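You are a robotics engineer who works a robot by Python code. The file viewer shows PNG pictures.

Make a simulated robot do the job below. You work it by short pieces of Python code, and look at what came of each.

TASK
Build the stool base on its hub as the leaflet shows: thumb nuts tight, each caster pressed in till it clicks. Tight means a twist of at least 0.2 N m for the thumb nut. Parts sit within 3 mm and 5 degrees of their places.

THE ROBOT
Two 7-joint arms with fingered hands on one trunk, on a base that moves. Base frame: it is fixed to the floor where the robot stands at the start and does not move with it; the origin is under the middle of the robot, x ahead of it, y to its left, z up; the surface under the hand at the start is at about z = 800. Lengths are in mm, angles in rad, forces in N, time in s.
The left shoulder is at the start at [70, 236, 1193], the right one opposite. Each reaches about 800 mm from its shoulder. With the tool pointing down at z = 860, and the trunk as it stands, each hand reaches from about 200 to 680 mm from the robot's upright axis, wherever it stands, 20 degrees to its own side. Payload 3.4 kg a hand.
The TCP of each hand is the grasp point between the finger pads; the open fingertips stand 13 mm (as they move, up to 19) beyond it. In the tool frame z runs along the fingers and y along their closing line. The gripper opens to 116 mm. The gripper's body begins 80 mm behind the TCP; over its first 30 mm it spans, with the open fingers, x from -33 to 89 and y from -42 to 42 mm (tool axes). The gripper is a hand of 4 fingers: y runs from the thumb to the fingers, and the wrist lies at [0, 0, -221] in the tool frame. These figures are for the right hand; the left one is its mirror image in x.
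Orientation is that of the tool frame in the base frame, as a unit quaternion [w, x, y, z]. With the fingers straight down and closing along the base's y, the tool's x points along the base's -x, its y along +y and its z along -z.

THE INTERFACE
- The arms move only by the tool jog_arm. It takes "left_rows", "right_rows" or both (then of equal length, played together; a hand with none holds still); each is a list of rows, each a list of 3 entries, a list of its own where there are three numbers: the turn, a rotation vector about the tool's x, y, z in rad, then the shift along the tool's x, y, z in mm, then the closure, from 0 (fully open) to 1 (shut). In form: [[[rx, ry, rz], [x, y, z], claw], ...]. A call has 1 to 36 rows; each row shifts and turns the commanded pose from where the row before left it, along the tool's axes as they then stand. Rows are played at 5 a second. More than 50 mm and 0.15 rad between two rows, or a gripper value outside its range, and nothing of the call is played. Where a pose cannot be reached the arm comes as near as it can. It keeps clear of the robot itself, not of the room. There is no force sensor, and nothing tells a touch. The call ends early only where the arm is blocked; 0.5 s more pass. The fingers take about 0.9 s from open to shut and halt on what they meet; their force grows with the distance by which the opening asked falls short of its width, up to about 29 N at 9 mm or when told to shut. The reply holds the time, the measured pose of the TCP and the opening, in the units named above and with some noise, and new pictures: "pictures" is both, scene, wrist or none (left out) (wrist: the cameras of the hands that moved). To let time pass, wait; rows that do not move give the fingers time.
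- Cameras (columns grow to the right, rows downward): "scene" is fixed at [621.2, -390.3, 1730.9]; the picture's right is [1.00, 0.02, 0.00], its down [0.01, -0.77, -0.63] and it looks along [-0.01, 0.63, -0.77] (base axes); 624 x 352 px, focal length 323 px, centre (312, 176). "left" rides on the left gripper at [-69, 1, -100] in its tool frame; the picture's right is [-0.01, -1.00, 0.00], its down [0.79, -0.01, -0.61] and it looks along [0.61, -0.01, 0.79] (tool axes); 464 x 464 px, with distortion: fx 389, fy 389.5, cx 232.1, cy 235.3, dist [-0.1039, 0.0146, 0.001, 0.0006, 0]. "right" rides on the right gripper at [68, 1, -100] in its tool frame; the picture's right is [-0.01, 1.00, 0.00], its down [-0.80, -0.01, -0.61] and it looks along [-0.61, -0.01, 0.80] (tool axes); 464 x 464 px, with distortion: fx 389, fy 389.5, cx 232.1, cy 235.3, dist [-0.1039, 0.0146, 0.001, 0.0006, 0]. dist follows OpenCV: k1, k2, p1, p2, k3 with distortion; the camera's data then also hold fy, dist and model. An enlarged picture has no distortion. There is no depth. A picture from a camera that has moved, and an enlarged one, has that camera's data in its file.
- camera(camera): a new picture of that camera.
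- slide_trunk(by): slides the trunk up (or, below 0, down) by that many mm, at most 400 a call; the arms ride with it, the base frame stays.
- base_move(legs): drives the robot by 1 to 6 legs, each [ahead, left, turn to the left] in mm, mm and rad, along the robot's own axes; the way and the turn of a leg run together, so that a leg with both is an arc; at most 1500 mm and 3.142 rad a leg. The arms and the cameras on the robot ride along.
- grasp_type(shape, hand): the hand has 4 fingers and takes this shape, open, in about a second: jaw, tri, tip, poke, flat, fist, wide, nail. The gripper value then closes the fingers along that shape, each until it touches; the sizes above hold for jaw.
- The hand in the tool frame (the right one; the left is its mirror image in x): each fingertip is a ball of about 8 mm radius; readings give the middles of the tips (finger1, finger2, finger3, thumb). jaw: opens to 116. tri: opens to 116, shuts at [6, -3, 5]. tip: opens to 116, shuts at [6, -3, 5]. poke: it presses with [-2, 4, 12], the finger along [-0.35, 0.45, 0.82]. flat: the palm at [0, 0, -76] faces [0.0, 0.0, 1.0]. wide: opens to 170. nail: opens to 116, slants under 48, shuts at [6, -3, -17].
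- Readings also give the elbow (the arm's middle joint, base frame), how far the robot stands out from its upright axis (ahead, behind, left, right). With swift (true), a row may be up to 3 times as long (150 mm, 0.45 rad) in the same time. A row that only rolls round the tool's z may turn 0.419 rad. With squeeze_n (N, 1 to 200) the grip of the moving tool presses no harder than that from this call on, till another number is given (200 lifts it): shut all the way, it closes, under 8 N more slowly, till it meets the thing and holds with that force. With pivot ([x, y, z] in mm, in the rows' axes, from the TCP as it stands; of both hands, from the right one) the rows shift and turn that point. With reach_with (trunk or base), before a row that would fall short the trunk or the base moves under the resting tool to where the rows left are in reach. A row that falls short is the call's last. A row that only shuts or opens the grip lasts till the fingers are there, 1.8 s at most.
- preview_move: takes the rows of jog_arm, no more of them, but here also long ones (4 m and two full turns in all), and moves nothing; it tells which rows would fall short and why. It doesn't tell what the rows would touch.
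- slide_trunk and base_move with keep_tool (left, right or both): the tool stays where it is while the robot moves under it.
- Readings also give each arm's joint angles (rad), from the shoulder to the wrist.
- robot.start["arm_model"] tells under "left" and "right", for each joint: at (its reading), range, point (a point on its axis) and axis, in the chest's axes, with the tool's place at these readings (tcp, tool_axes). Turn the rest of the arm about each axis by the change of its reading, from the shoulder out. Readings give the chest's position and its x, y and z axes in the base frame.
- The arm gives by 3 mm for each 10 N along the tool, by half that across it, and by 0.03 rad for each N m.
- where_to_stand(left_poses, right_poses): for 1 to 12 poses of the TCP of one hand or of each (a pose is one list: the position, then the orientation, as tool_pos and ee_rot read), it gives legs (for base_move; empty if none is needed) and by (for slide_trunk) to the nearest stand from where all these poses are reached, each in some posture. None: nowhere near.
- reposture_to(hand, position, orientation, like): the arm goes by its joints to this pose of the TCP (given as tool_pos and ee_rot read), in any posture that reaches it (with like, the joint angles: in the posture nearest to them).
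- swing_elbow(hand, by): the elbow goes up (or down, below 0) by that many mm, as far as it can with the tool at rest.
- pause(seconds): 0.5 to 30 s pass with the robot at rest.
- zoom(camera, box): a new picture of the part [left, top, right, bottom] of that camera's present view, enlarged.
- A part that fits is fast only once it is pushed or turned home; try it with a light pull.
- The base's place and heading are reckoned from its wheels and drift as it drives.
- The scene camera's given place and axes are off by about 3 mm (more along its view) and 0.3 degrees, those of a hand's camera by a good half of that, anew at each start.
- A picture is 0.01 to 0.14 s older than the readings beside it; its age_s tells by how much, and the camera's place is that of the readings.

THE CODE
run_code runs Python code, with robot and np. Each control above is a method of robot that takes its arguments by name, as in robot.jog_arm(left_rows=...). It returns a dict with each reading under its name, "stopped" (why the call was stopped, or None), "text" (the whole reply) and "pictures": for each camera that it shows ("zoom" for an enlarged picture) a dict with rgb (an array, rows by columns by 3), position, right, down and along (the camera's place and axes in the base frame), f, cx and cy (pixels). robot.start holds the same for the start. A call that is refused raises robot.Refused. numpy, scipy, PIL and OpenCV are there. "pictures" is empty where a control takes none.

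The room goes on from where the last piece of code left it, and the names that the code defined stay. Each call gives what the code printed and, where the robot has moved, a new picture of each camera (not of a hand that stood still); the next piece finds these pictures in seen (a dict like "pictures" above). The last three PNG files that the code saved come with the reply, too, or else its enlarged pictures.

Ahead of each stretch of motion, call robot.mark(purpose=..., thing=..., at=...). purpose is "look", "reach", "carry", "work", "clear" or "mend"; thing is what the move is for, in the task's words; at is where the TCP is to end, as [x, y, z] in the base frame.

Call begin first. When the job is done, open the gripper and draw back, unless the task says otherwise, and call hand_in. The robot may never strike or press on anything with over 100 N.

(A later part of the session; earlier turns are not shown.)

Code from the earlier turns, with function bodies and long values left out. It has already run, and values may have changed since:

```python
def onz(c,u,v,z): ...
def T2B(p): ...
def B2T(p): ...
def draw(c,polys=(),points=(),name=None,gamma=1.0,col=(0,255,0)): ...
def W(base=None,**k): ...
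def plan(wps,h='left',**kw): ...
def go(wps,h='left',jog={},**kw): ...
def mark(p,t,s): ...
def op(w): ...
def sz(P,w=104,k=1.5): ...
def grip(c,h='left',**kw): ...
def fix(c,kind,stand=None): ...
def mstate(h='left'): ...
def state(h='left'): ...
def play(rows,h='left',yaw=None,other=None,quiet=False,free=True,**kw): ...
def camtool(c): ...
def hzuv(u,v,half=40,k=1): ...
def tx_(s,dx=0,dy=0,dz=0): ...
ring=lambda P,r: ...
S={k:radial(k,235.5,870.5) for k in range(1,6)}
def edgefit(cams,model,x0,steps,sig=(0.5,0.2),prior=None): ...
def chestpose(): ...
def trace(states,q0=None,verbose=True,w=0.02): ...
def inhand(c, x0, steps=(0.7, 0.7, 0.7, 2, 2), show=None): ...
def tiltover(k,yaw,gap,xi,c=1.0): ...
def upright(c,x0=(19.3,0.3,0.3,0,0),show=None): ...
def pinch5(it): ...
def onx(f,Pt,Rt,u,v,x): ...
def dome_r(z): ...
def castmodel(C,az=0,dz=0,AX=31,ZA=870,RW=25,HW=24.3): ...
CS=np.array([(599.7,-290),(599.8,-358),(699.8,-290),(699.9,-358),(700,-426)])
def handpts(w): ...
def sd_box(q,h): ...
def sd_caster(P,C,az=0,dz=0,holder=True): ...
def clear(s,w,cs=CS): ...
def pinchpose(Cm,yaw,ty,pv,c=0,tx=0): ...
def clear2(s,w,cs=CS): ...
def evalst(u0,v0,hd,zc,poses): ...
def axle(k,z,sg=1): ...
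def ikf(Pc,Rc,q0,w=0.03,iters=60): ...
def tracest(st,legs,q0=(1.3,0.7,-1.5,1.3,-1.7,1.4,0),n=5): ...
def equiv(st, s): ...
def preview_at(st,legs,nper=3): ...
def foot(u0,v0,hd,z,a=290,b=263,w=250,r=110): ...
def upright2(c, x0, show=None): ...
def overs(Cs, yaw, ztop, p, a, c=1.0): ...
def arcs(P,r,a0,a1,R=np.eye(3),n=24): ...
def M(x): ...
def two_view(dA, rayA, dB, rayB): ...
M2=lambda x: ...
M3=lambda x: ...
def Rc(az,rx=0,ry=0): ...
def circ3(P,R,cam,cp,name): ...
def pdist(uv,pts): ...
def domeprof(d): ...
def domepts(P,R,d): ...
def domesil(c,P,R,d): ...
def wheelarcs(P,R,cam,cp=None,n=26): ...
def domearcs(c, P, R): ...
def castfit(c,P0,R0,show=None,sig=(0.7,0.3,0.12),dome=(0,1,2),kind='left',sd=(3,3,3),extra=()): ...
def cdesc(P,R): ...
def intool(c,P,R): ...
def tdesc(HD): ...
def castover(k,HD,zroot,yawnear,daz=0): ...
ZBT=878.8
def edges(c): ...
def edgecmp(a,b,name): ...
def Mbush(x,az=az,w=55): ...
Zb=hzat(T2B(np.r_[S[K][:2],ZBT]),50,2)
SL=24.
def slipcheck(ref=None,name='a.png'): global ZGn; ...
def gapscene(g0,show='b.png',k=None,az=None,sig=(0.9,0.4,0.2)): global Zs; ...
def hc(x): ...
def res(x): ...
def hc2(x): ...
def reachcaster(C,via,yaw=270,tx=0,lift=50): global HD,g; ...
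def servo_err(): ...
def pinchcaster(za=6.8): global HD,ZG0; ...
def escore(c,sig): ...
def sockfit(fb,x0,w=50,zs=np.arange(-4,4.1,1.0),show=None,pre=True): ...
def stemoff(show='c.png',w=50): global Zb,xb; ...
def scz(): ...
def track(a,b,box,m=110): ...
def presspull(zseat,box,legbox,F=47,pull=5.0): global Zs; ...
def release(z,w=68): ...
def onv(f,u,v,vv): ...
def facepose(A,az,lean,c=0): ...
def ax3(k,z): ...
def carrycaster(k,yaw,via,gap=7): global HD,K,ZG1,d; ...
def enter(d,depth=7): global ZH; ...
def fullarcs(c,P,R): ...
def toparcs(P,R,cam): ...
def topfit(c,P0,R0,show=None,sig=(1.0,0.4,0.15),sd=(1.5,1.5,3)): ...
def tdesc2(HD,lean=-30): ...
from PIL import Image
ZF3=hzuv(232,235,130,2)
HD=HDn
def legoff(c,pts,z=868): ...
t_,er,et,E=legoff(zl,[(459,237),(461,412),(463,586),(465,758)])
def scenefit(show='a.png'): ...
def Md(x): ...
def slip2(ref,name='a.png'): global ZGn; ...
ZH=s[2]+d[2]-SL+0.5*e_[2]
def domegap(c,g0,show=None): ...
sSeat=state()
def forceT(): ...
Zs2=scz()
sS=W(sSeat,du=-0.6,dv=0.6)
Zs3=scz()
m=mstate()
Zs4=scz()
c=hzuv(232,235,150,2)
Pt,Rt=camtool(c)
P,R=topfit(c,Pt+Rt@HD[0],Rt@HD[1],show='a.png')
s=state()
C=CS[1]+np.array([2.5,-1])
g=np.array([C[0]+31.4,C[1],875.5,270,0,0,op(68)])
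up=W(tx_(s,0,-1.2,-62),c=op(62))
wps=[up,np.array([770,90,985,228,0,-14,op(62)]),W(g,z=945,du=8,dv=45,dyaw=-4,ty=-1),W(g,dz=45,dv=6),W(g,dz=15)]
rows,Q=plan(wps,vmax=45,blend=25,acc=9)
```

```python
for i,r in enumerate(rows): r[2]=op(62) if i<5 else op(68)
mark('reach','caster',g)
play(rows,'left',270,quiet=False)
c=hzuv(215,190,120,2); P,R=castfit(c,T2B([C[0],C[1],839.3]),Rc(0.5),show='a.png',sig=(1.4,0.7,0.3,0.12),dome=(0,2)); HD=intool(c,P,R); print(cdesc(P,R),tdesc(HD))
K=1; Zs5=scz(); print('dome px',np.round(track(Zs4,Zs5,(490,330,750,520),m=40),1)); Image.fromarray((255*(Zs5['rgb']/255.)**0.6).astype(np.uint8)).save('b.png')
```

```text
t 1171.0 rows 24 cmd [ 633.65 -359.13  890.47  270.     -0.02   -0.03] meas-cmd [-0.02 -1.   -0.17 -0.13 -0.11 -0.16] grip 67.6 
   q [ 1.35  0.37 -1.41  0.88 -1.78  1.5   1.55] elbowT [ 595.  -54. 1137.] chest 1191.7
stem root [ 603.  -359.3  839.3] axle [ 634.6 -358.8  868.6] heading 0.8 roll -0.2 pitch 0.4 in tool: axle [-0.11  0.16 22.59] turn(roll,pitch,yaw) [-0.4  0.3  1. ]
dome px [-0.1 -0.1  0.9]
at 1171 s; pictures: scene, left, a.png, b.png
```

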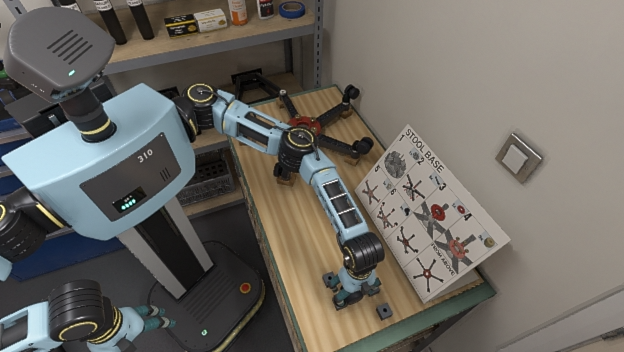

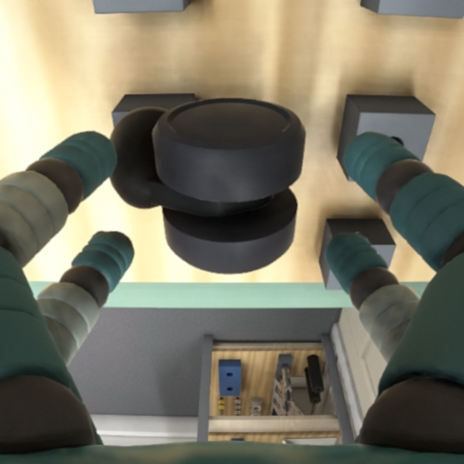

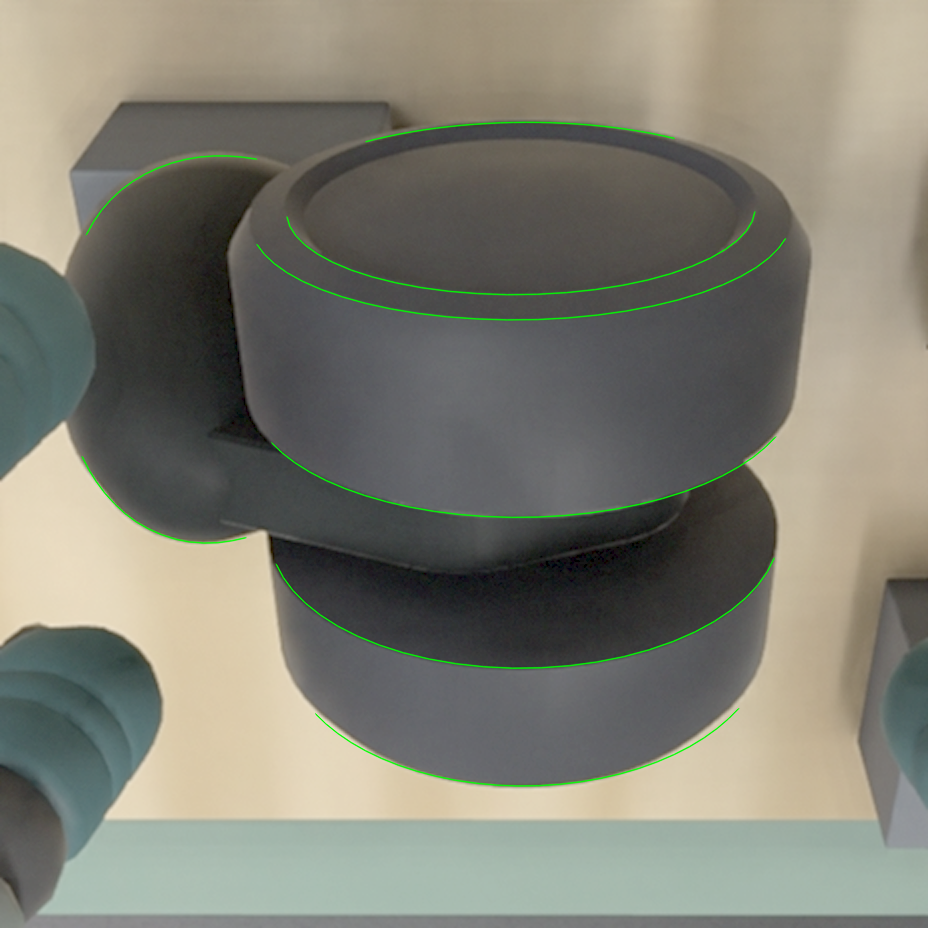

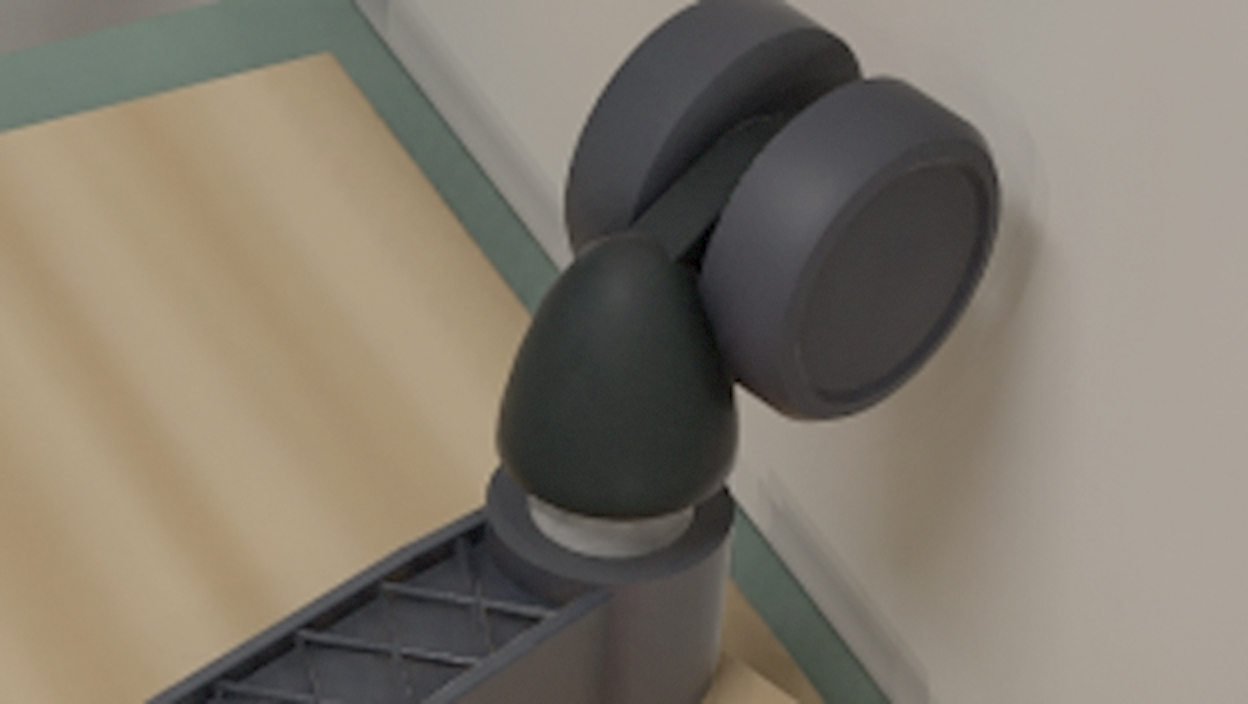

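```python
K=5; Z5=scz(); Image.fromarray((255*(Z5['rgb']/255.)**0.6).astype(np.uint8)).save('c.png')
pinchcaster()
```

```text
t 1172.1 rows 3 cmd [ 633.73 -359.59  874.64  270.     -0.03   -0.04] meas-cmd [ 0.83  0.15  0.56 -0.13 -0.1  -0.15] grip 67.6 
   q [ 1.33  0.35 -1.42  0.85 -1.79  1.48  1.53] elbowT [ 591.  -58. 1133.] chest 1191.7
in tool: axle [-0.67  0.27  7.91] turn(roll,pitch,yaw) [-0.4  0.8  0.9]
[[-19.3, 30.4, 4.8], [19.0, 30.2, 4.7], [19.2, -29.9, 4.0], [-19.3, -30.2, 4.1]]
in tool: axle [-0.64  0.2   7.36] turn(roll,pitch,yaw) [-0.3  0.8  1.1]
at 1173 s; pictures: scene, left, c.png, b.png, a.png
```

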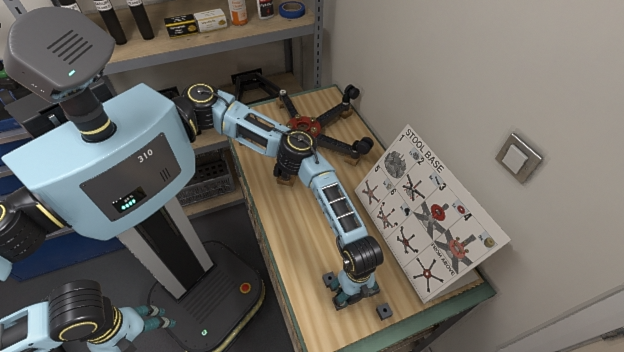

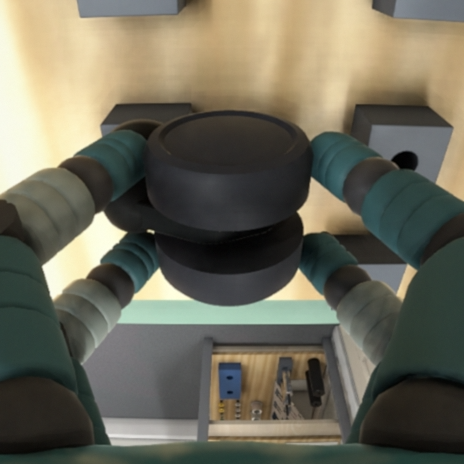

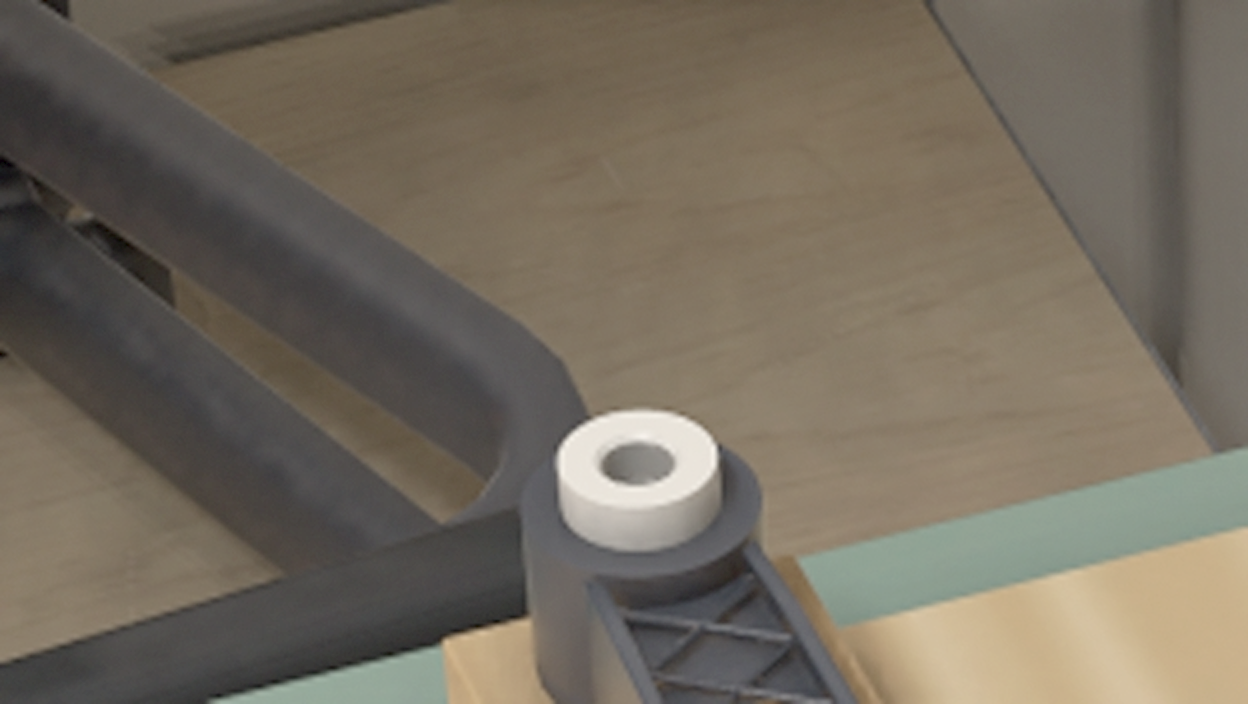

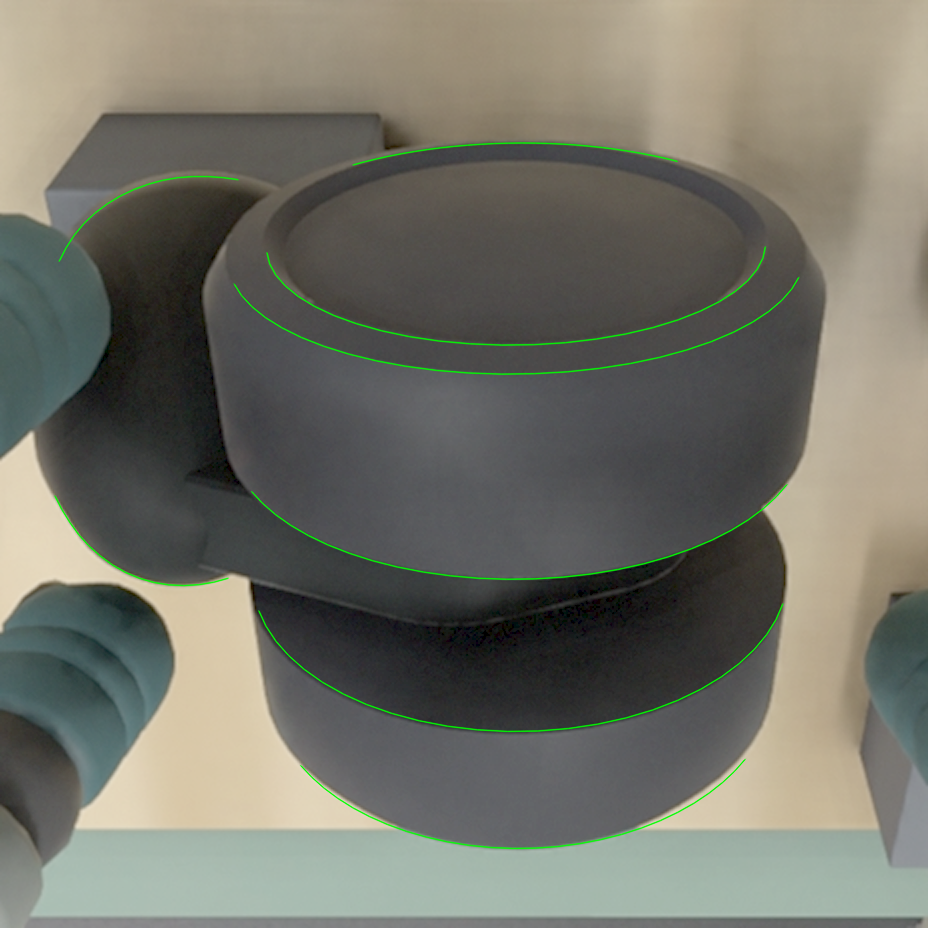

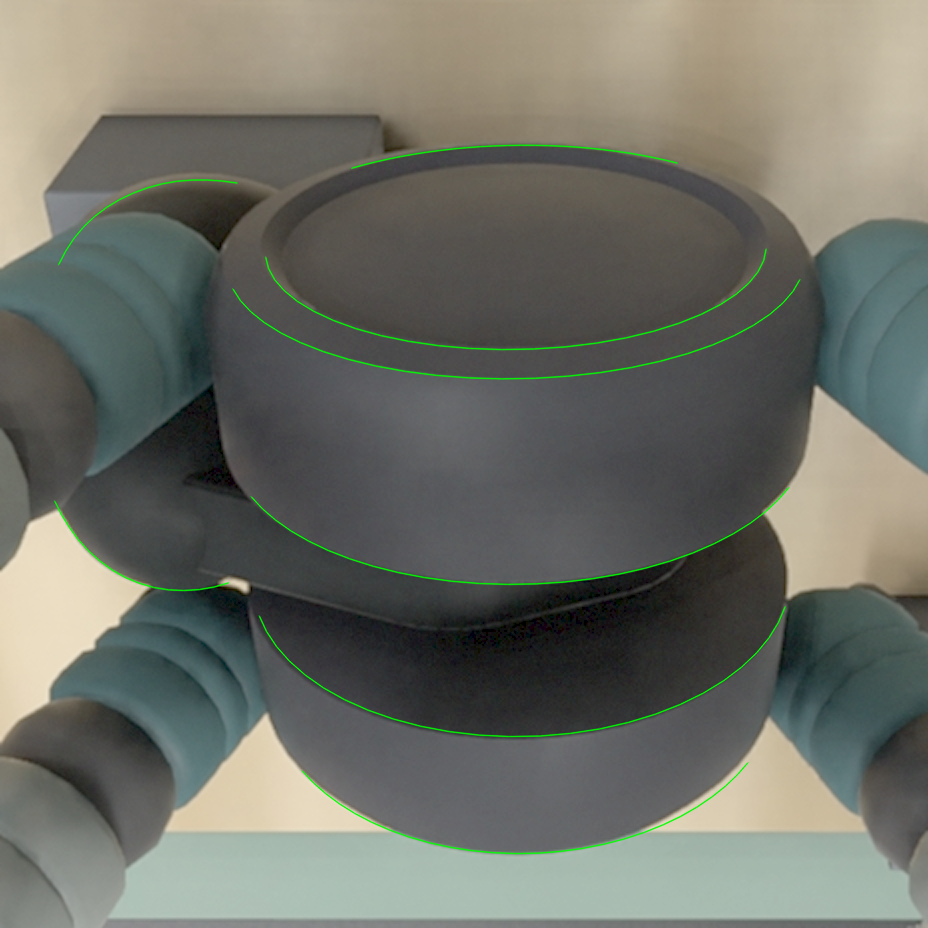

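```python
s=state(); s1=castover(5,HD,ZBT+SL+7,360); print(s1.round(1))
via=[(760,-20,975,295),(820,330,975,330)]
wps=[W(s,z=972)]+[W(s1,u=v[0],v=v[1],z=v[2],yaw=v[3]) for v in via]
dv=wps[-1][:2]-s1[:2]; dv=dv/np.linalg.norm(dv)*16
wps+=[W(s1,dz=14,du=dv[0],dv=dv[1],dyaw=np.sign(s[3]-s1[3])*3),s1]
rows,Q=plan(wps,vmax=40,blend=25,acc=5.5); print(len(rows))
print(robot.preview_move(left_rows=rows[:36])['text'][:400])
trace(Q[2::2]+[Q[-1]] if isinstance(Q,list) else list(Q[2::2])+[Q[-1]])
print([ (j['range']) for j in robot.start['arm_model']['left']['joints']] if 'joints' in robot.start['arm_model']['left'] else robot.start['arm_model']['left'])
```

```text
[741.5 563.3 946.7 359.3   0.8  -0.3   0.7]
33
every row is in reach
left fingertips at the last pose, as now bent (base frame): [[454.0, 774.0, 940.0], [489.0, 788.0, 940.0], [467.0, 844.0, 942.0], [431.0, 830.0, 942.0]]
[ 634. -360.  891.  270.   -0.   -0.] q [ 1.46  0.37 -1.64  0.87 -1.58  1.42  1.55] err 0.0 elbow [ 599.  -61. 1160.] wrist [ 634. -360. 1112.]
[ 634. -360.  929.  270.   -0.   -0.] q [ 1.55  0.39 -1.68  0.91 -1.51  1.46  1.56] err 0.0 elbow [ 604.  -58. 1182.] wrist [ 634. -360. 1150.]
[ 643. -335.  972.  272.    0.   -0.] q [ 1.67  0.52 -1.74  1.09 -1.44  1.5   1.64] err 0.0 elbow [ 625.  -32. 1211.] wrist [ 643. -335. 1194.]
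[ 670. -262.  973.  277.    0.   -0.] q [ 1.71  0.81 -1.77  1.42 -1.46  1.49  1.77] err 0.0 elbow [ 663.   41. 1216.] wrist [ 669. -263. 1194.]
[ 697. -188.  974.  283.    0.   -0.] q [ 1.7   1.09 -1.72  1.65 -1.52  1.53  1.82] err 0.0 elbow [ 678.  115. 1207.] wrist [ 696. -189. 1195.]
[ 725. -114.  974.  288.    1.   -0.] q [ 1.56  1.35 -1.54  1.8  -1.58  1.59  1.82] err 0.0 elbow [ 673.  185. 1192.] wrist [ 723. -116. 1196.]
[752. -40. 975. 294.   1.  -0.] q [ 1.2   1.59 -1.19  1.88 -1.57  1.58  1.75] err 0.0 elbow [ 653.  246. 1195.] wrist [ 750.  -43. 1196.]
[770.  37. 975. 301.   1.  -0.] q [ 0.75  1.91 -0.91  1.93 -1.4   1.37  1.67] err 0.0 elbow [ 617.  292. 1255.] wrist [ 768.   34. 1196.]
[783. 115. 975. 308.   1.  -0.] q [ 0.76  2.13 -1.09  1.92 -1.28  1.23  1.57] err 0.0 elbow [ 578.  319. 1291.] wrist [ 781.  112. 1196.]
[796. 193. 975. 316.   1.  -0.] q [ 0.91  2.24 -1.29  1.84 -1.26  1.23  1.46] err 0.0 elbow [ 549.  343. 1289.] wrist [ 795.  189. 1196.]
[810. 270. 975. 324.   1.  -0.] q [ 0.95  2.3  -1.41  1.68 -1.2   1.22  1.34] err 0.0 elbow [ 532.  353. 1290.] wrist [ 809.  267. 1196.]
[814. 349. 974. 332.   1.  -0.] q [ 0.79  2.34 -1.53  1.5  -0.97  1.12  1.17] err 0.0 elbow [ 532.  342. 1312.] wrist [ 813.  345. 1195.]
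[789. 423. 969. 341.   1.  -0.] q [ 0.29  2.32 -1.75  1.38 -0.21  0.92  0.73] err 0.0 elbow [ 567.  285. 1350.] wrist [ 789.  420. 1190.]
[766. 490. 964. 349.   1.  -0.] q [ 0.12  2.17 -2.01  1.2   0.27  1.    0.46] err 0.0 elbow [ 597.  275. 1324.] wrist [ 767.  487. 1186.]
[751. 536. 961. 355.   1.  -0.] q [ 0.41  2.13 -2.22  1.02  0.17  1.07  0.55] err 0.0 elbow [ 582.  309. 1301.] wrist [ 752.  533. 1182.]
[743. 559. 950. 358.   1.  -0.] q [ 0.89  2.23 -2.18  0.89 -0.41  1.13  0.81] err 0.0 elbow [ 539.  355. 1274.] wrist [ 744.  556. 1172.]
[741. 563. 947. 359.   1.  -0.] q [ 0.96  2.24 -2.18  0.87 -0.49  1.15  0.84] err 0.0 elbow [ 535.  360. 1267.] wrist [ 743.  560. 1168.]
{'at': [0.551, 1.68512, 0.05393, 2.15723, -1.12155, 2.00294, -0.91368], 'range': [[-1.15192, 2.96706], [-0.40143, 2.56563], [-2.56563, 2.56563], [0.03491, 2.51327], [-2.86234, 2.86234], [-2.00713, 2.00713], [-3.00197, 3.00197]], 'point': [[67.3, 167.2, 0.5], [67.3, 234.1, 0.6], [62.3, 315.6, 8.7], [74.4, 505.6, 43.9], [155.7, 475.3, 96.2], [303.7, 360.6, 183.0], [303.9, 360.7, 128.0]], 'axis': [[0.0, -1.0, -0.0016], [0.8508, -0.0009, 0.5256], [0.0599, -0.9933, -0.0986], [0.5672, 0.1152, -0.8155], [-0.7173, 0.5555, -0.4205], [0.6108, 0.7918, 0.0041], [-0.0039, -0.0021, 1.0]], 'slides': [False, False, False, False, False, False, False], 'tcp': [304.6, 361.1, -38.4], 'tool_axes': [[-1.0, 0.0, -0.0039], [0.0, 1.0, 0.0021], [0.0039, 0.0021, -1.0]]}
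at 1173 s; pictures: scene
```

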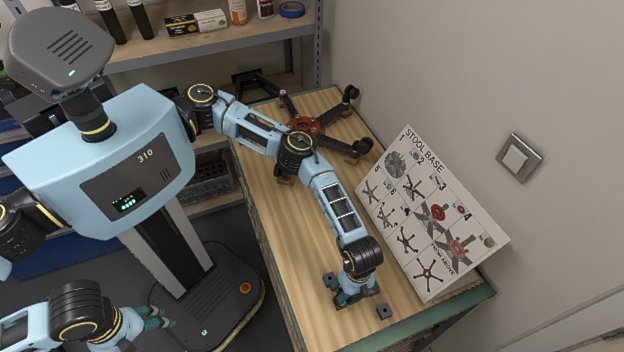

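```python
carrycaster(5,360,via)
```

```text
over [741.5 563.3 946.7 359.3   0.8  -0.3   0.7]
t 1180.9 rows 33 cmd [741.14 563.36 946.05 359.29   0.78  -0.29] meas-cmd [-0.87 -0.24 -2.25 -0.11  0.21  0.02] grip 43.8 
   q [ 1.46  2.44 -1.76  0.94 -1.37  1.41  1.09] elbowT [ 483.  398. 1210.] chest 1193.3
slip px: wheel [2.7 0.9 0.8] web [ 3.7 -3.2  0.8] tips [[30.4, 4.8], [30.2, 4.7], [-29.9, 4.0], [-29.2, 3.8]]
in tool: axle [-0.64  0.2   7.36] turn(roll,pitch,yaw) [-0.3  0.8  1.1] 
 in tool: axle [-0.2   0.2   8.29] turn(roll,pitch,yaw) [0.  0.3 0.7]
  depth scan [2.51 2.6  2.62 2.63 2.63 2.62 2.6  2.57 2.69]
bushing top [747.55 530.54 882.8 ] from stem end [ 7.8  -2.15 -1.71] lean [ 0.2 -0.7]
at 1181 s; pictures: scene, left, b.png, a.png, c.png
```

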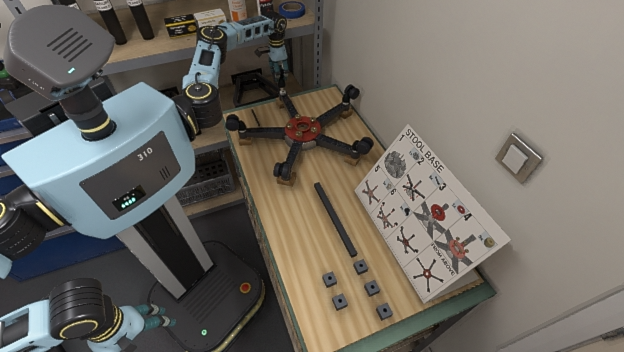

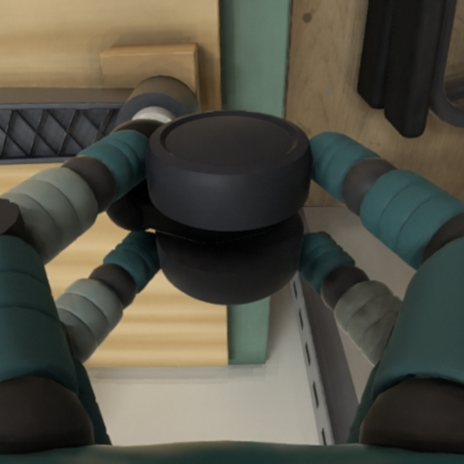

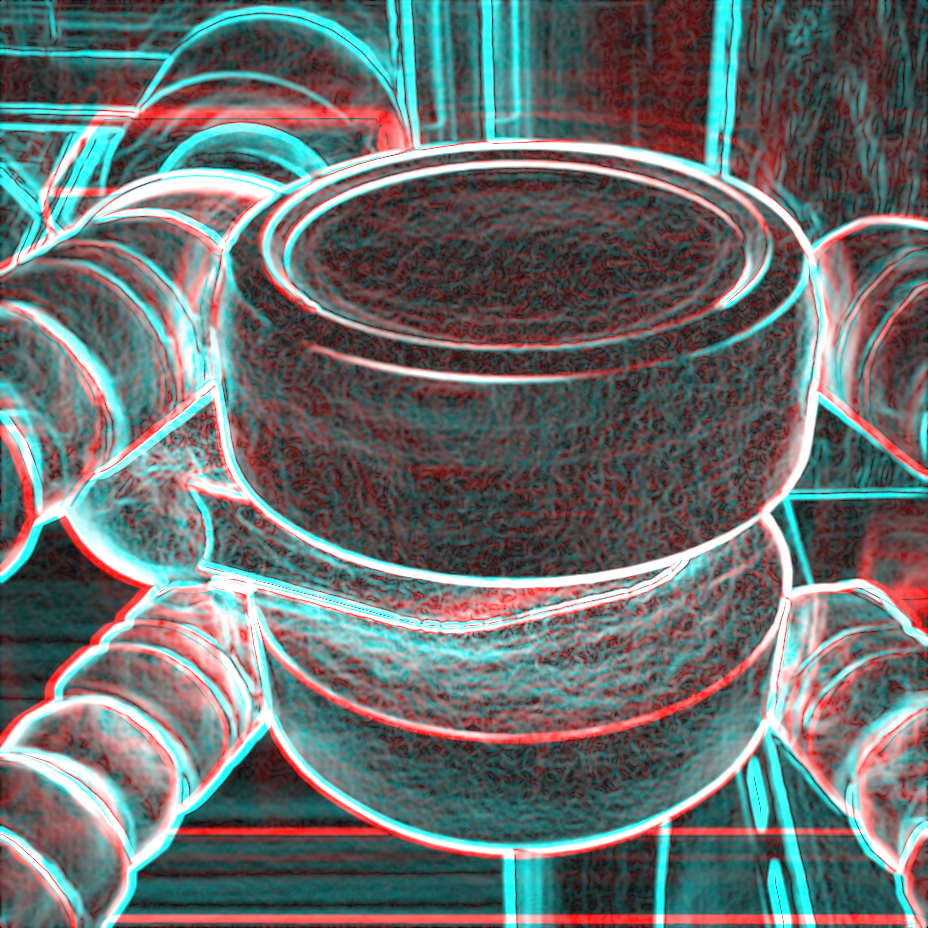

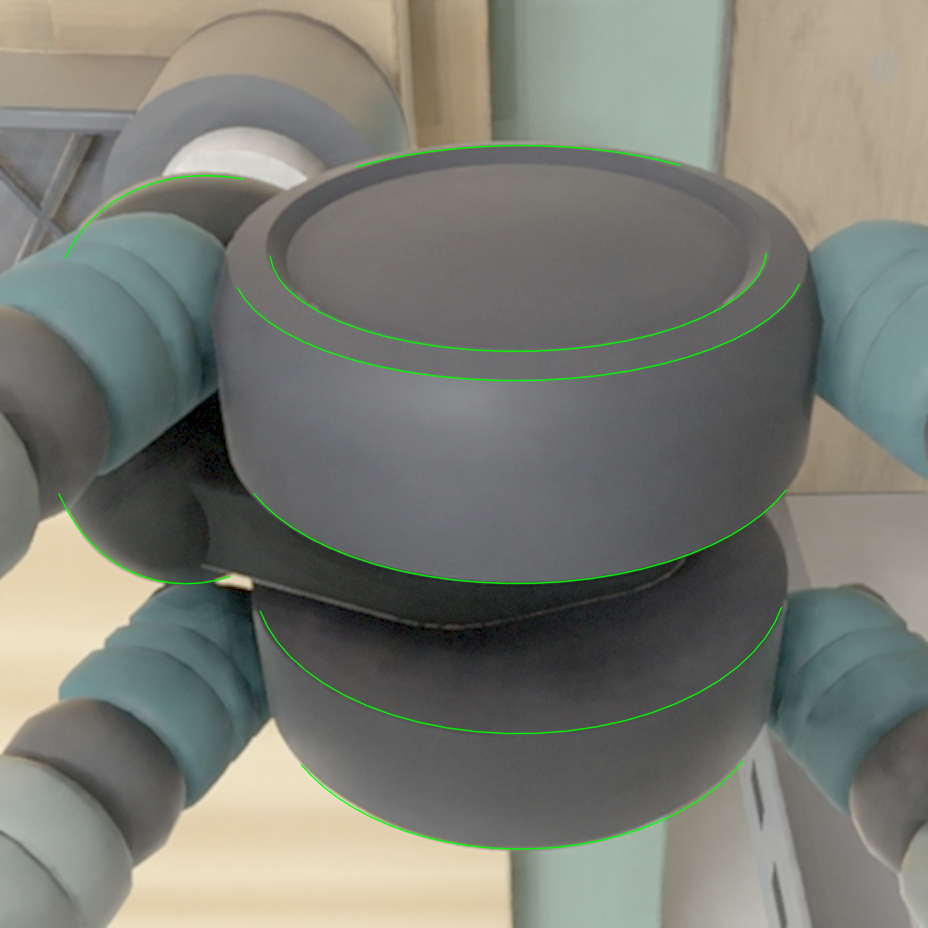

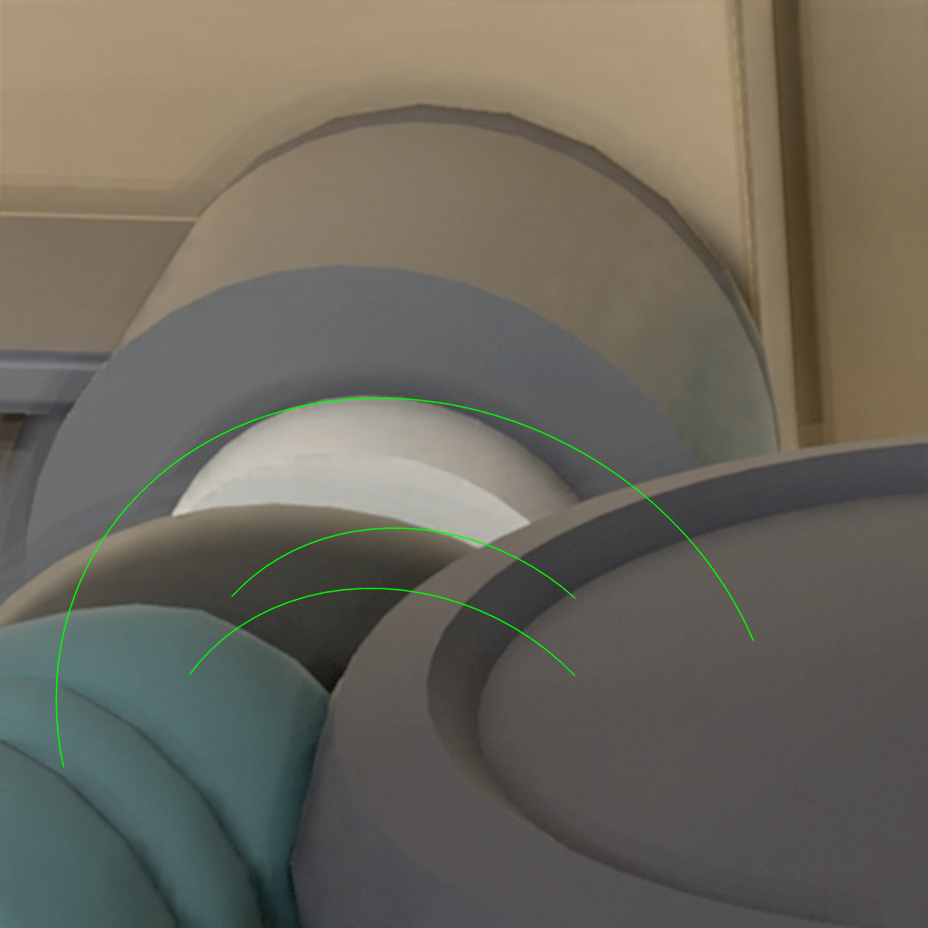

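```python
fb=fix(Zb,'left'); Pt,Rt=camtool(Zb); P,R=Pt+Rt@HD[0],Rt@HD[1]; E=B2T(P-SL*R[:,2]); print('stem end',E.round(2))
pts=np.array([B2T(onz(fb,u,v,ZBT-8.2)) for u,v in [(30,520),(60,425),(115,350),(225,283),(345,265),(460,283),(560,330),(630,385),(692,462)]])
A_=np.c_[2*pts[:,:2],np.ones(len(pts))]; sol=np.linalg.lstsq(A_,(pts[:,:2]**2).sum(1),rcond=None)[0]; print('ring centre',sol[:2],'r',np.sqrt(sol[2]+sol[:2]@sol[:2]))
xb=sockfit(fb,np.r_[sol[:2],ZBT],w=45,show='c.png',pre=False,zs=np.arange(-5,5.1,1.0)); dH=xb-E; print('hand: bushing top',xb.round(2),'offset',dH.round(2))
zz,f,xs,Mb=scenefit(); print('bushing by scene',xs)
DA=domearcs(f,P,R)
def Md(x): 
    Pp=P+T2B([x[0],x[1],0]); return [Pp+D@R.T for D in DA]
xd=edgefit([f],Md,[0,0],[1,1],sig=(1.2,0.5,0.2)); Pp=P+T2B([*xd,0]); print('dome shift by scene',xd,'stem end',B2T(Pp-SL*R[:,2]))
vd=f['position']-Pp; sd=np.cross(vd,R[:,2]); sd/=np.linalg.norm(sd)
stem=[np.array([Pp+sg*5.2*sd-R[:,2]*h for h in (12,22)]) for sg in (-1,1)]+[ring(Pp-SL*R[:,2],4)]
draw(f,polys=Mb(xs)+Md(xd)+stem,name='a.png',gamma=0.55)
dS=np.r_[xs,ZBT]-B2T(Pp-SL*R[:,2]); print('offset by scene',dS)
rs=B2T(T2B(S[5])-f['position']); rs/=np.linalg.norm(rs); rh=B2T(T2B(xb)-fb['position']); rh/=np.linalg.norm(rh)
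print(two_view(dH,rh,dS,rs))
```

```text
stem end [739.75 532.69 884.51]
ring centre [742.01 528.85] r 18.896142540499405
  depth scan [3.71 3.82 3.96 4.1  4.21 4.25 4.2  4.09 3.94 3.78 3.64]
hand: bushing top [742.19 529.09 878.74] offset [ 2.45 -3.6  -5.76]
bushing by scene [741.36 531.72]
dome shift by scene [-1.41  2.31] stem end [738.34 535.   884.51]
offset by scene [ 3.02 -3.27 -5.71]
(array([ 2.68, -3.58, -5.59]), np.float64(0.5624896070627488), array([-0.08, -0.39]))
at 1181 s; pictures: c.png, a.png
```

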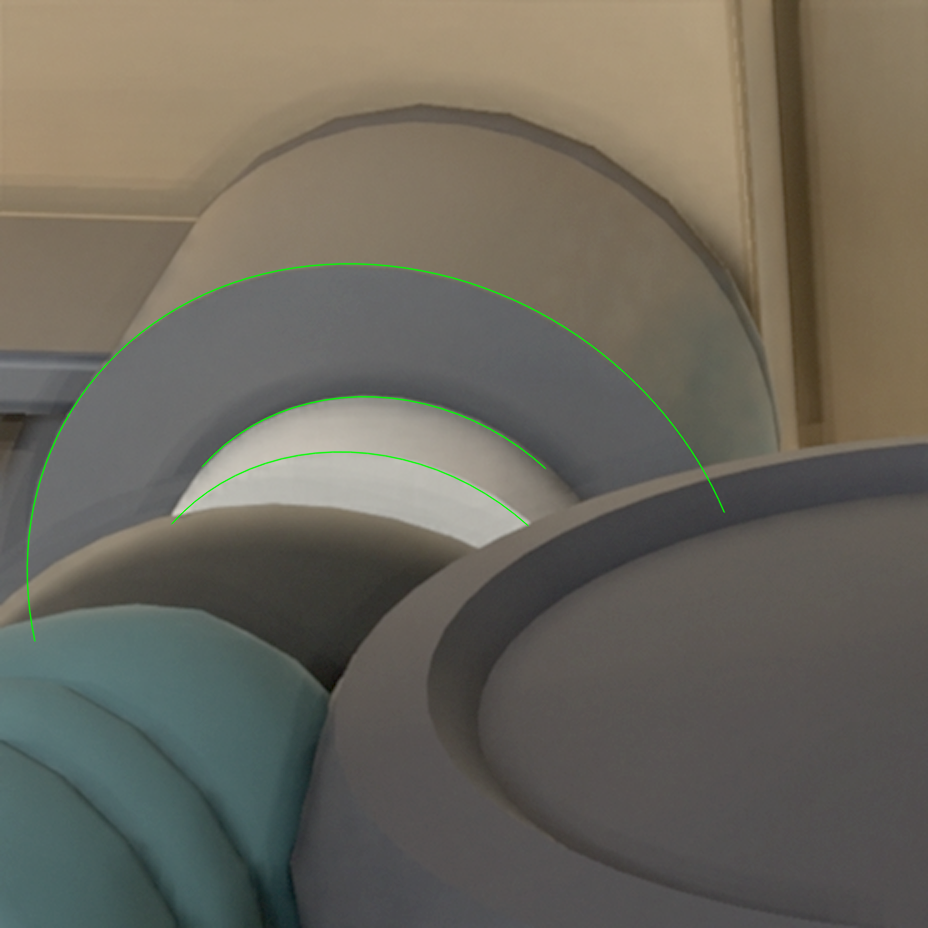

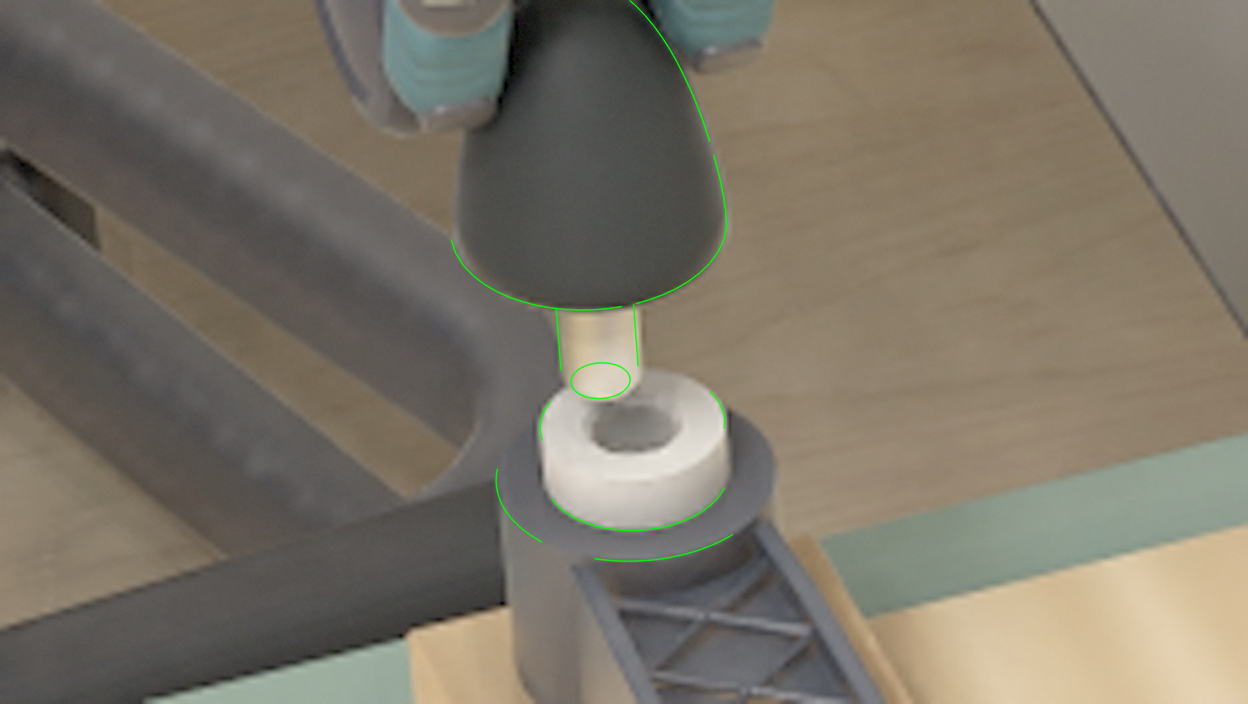

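```python
d=np.array([2.6,-3.5,-5.7]); e_=(mstate()-state())[:3]; s=state(); ZH=s[2]+d[2]-SL+0.7*e_[2]; print(ZH); mark('work','caster',W(s,du=d[0],dv=d[1],z=ZH+2.5))
c_=d[:2]+0.3*e_[:2]
go([W(s,du=c_[0],dv=c_[1],dz=-2.5)],vmax=3.5,blend=0.5,acc=3.5,jog=dict(free=False))
def both(x0):
    global Zb
    Zb=hzuv(165,115,50,2); fb=fix(Zb,'left'); Pt,Rt=camtool(Zb); P,R=Pt+Rt@HD[0],Rt@HD[1]; E=B2T(P-SL*R[:,2])
    xb=sockfit(fb,x0,w=0,show='c.png',pre=True,zs=np.arange(-3,3.1,1.0)); dH=xb-E; print('hand: bushing top',xb.round(2),'offset',dH.round(2))
    zz=sz(T2B(S[K]+[0,0,20]),k=2,w=30); f=fix(zz,'scene'); DA=domearcs(f,P,R)
    Md=lambda x:[P+T2B([x[0],x[1],0])+D@R.T for D in DA]
    x=edgefit([f],Md,xd,[1,1],sig=(1.2,0.5,0.2)); Pp=P+T2B([*x,0]); dS=np.r_[xs,ZBT]-B2T(Pp-SL*R[:,2]); print('scene: offset',dS.round(2))
    draw(f,polys=Md(x),name='a.png',gamma=0.55); return dH,dS
dH,dS=both(xb)
```

```text
914.7747425631376
t 1181.7 rows 2 cmd [743.48 559.76 943.59 359.29   0.78  -0.29] meas-cmd [-0.9  -0.97  0.91  0.    0.21  0.02] grip 43.9 
   q [ 1.46  2.43 -1.76  0.95 -1.37  1.4   1.1 ] elbowT [ 486.  399. 1210.] chest 1193.3
  depth scan [3.75 3.8  3.78 3.67 3.51 3.3  3.13]
hand: bushing top [741.53 529.27 876.96] offset [ 0.21 -0.56 -4.03]
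scene: offset [-0.04 -2.67 -2.19]
at 1182 s; pictures: scene, left, c.png, a.png
```

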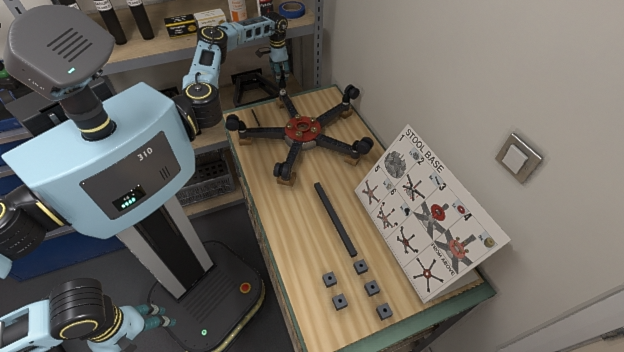

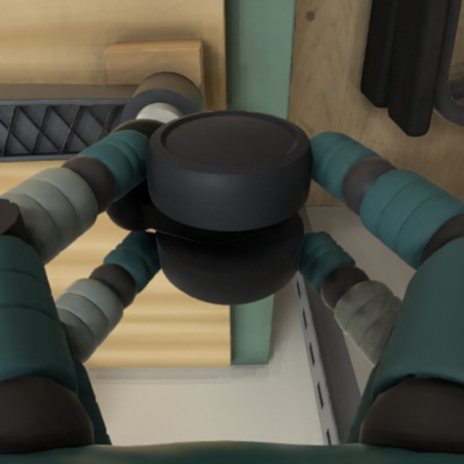

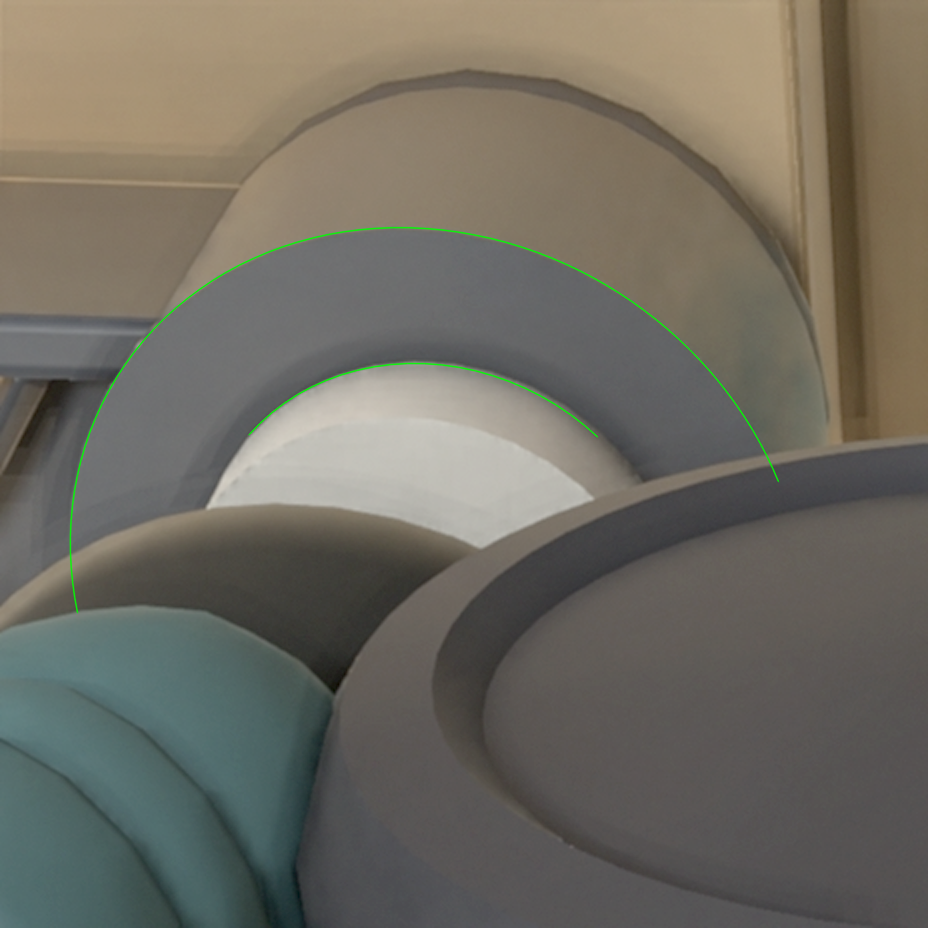

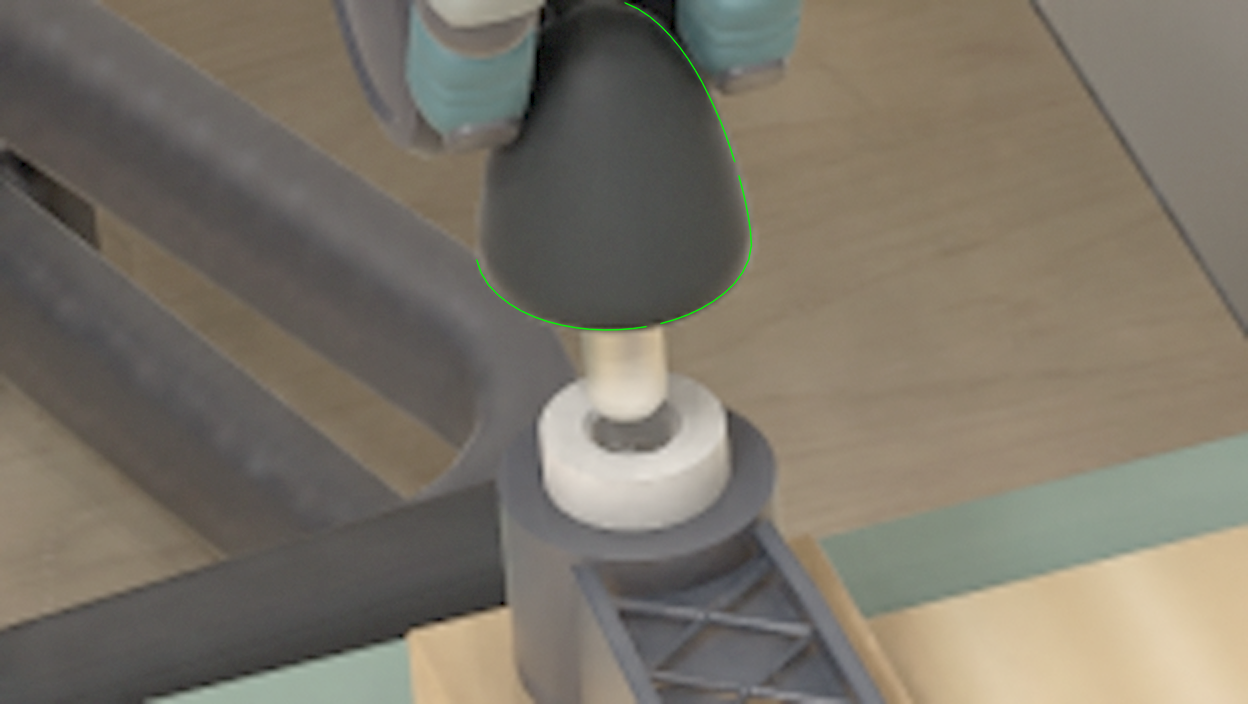

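```python
s=state(); print('ZH now',s[2]-4.3-SL+0.5*(mstate()-s)[2]); ZH=0.5*(ZH+s[2]-4.3-SL+0.5*(mstate()-s)[2])
go([W(s,du=0.3,dv=-0.3,dz=-3.5),W(s,du=0.3,dv=-0.3,dz=-11.3)],vmax=3.5,blend=0.5,acc=3.5,jog=dict(free=False)); slipcheck(); print('cmd gap',state()[2]-ZH)
Zs=scz(); domegap(Zs,17,'c.png')
```

```text
ZH now 915.744023888248
t 1183.0 rows 4 cmd [743.82 559.41 932.28 359.29   0.78  -0.29] meas-cmd [-0.76  1.57  1.22  0.    0.21  0.02] grip 43.9 
   q [ 1.49  2.42 -1.79  0.94 -1.37  1.38  1.1 ] elbowT [ 485.  399. 1202.] chest 1193.3
slip px: wheel [ 1.7 -0.2  0.9] web [ 1.9 -0.1  1. ] tips [[29.9, 3.8], [30.2, 4.7], [-29.9, 4.0], [-29.3, 3.8]]
cmd gap 17.020998495651384
dome gap 16.68, lateral 0.51
at 1183 s; pictures: scene, left, a.png, c.png
```

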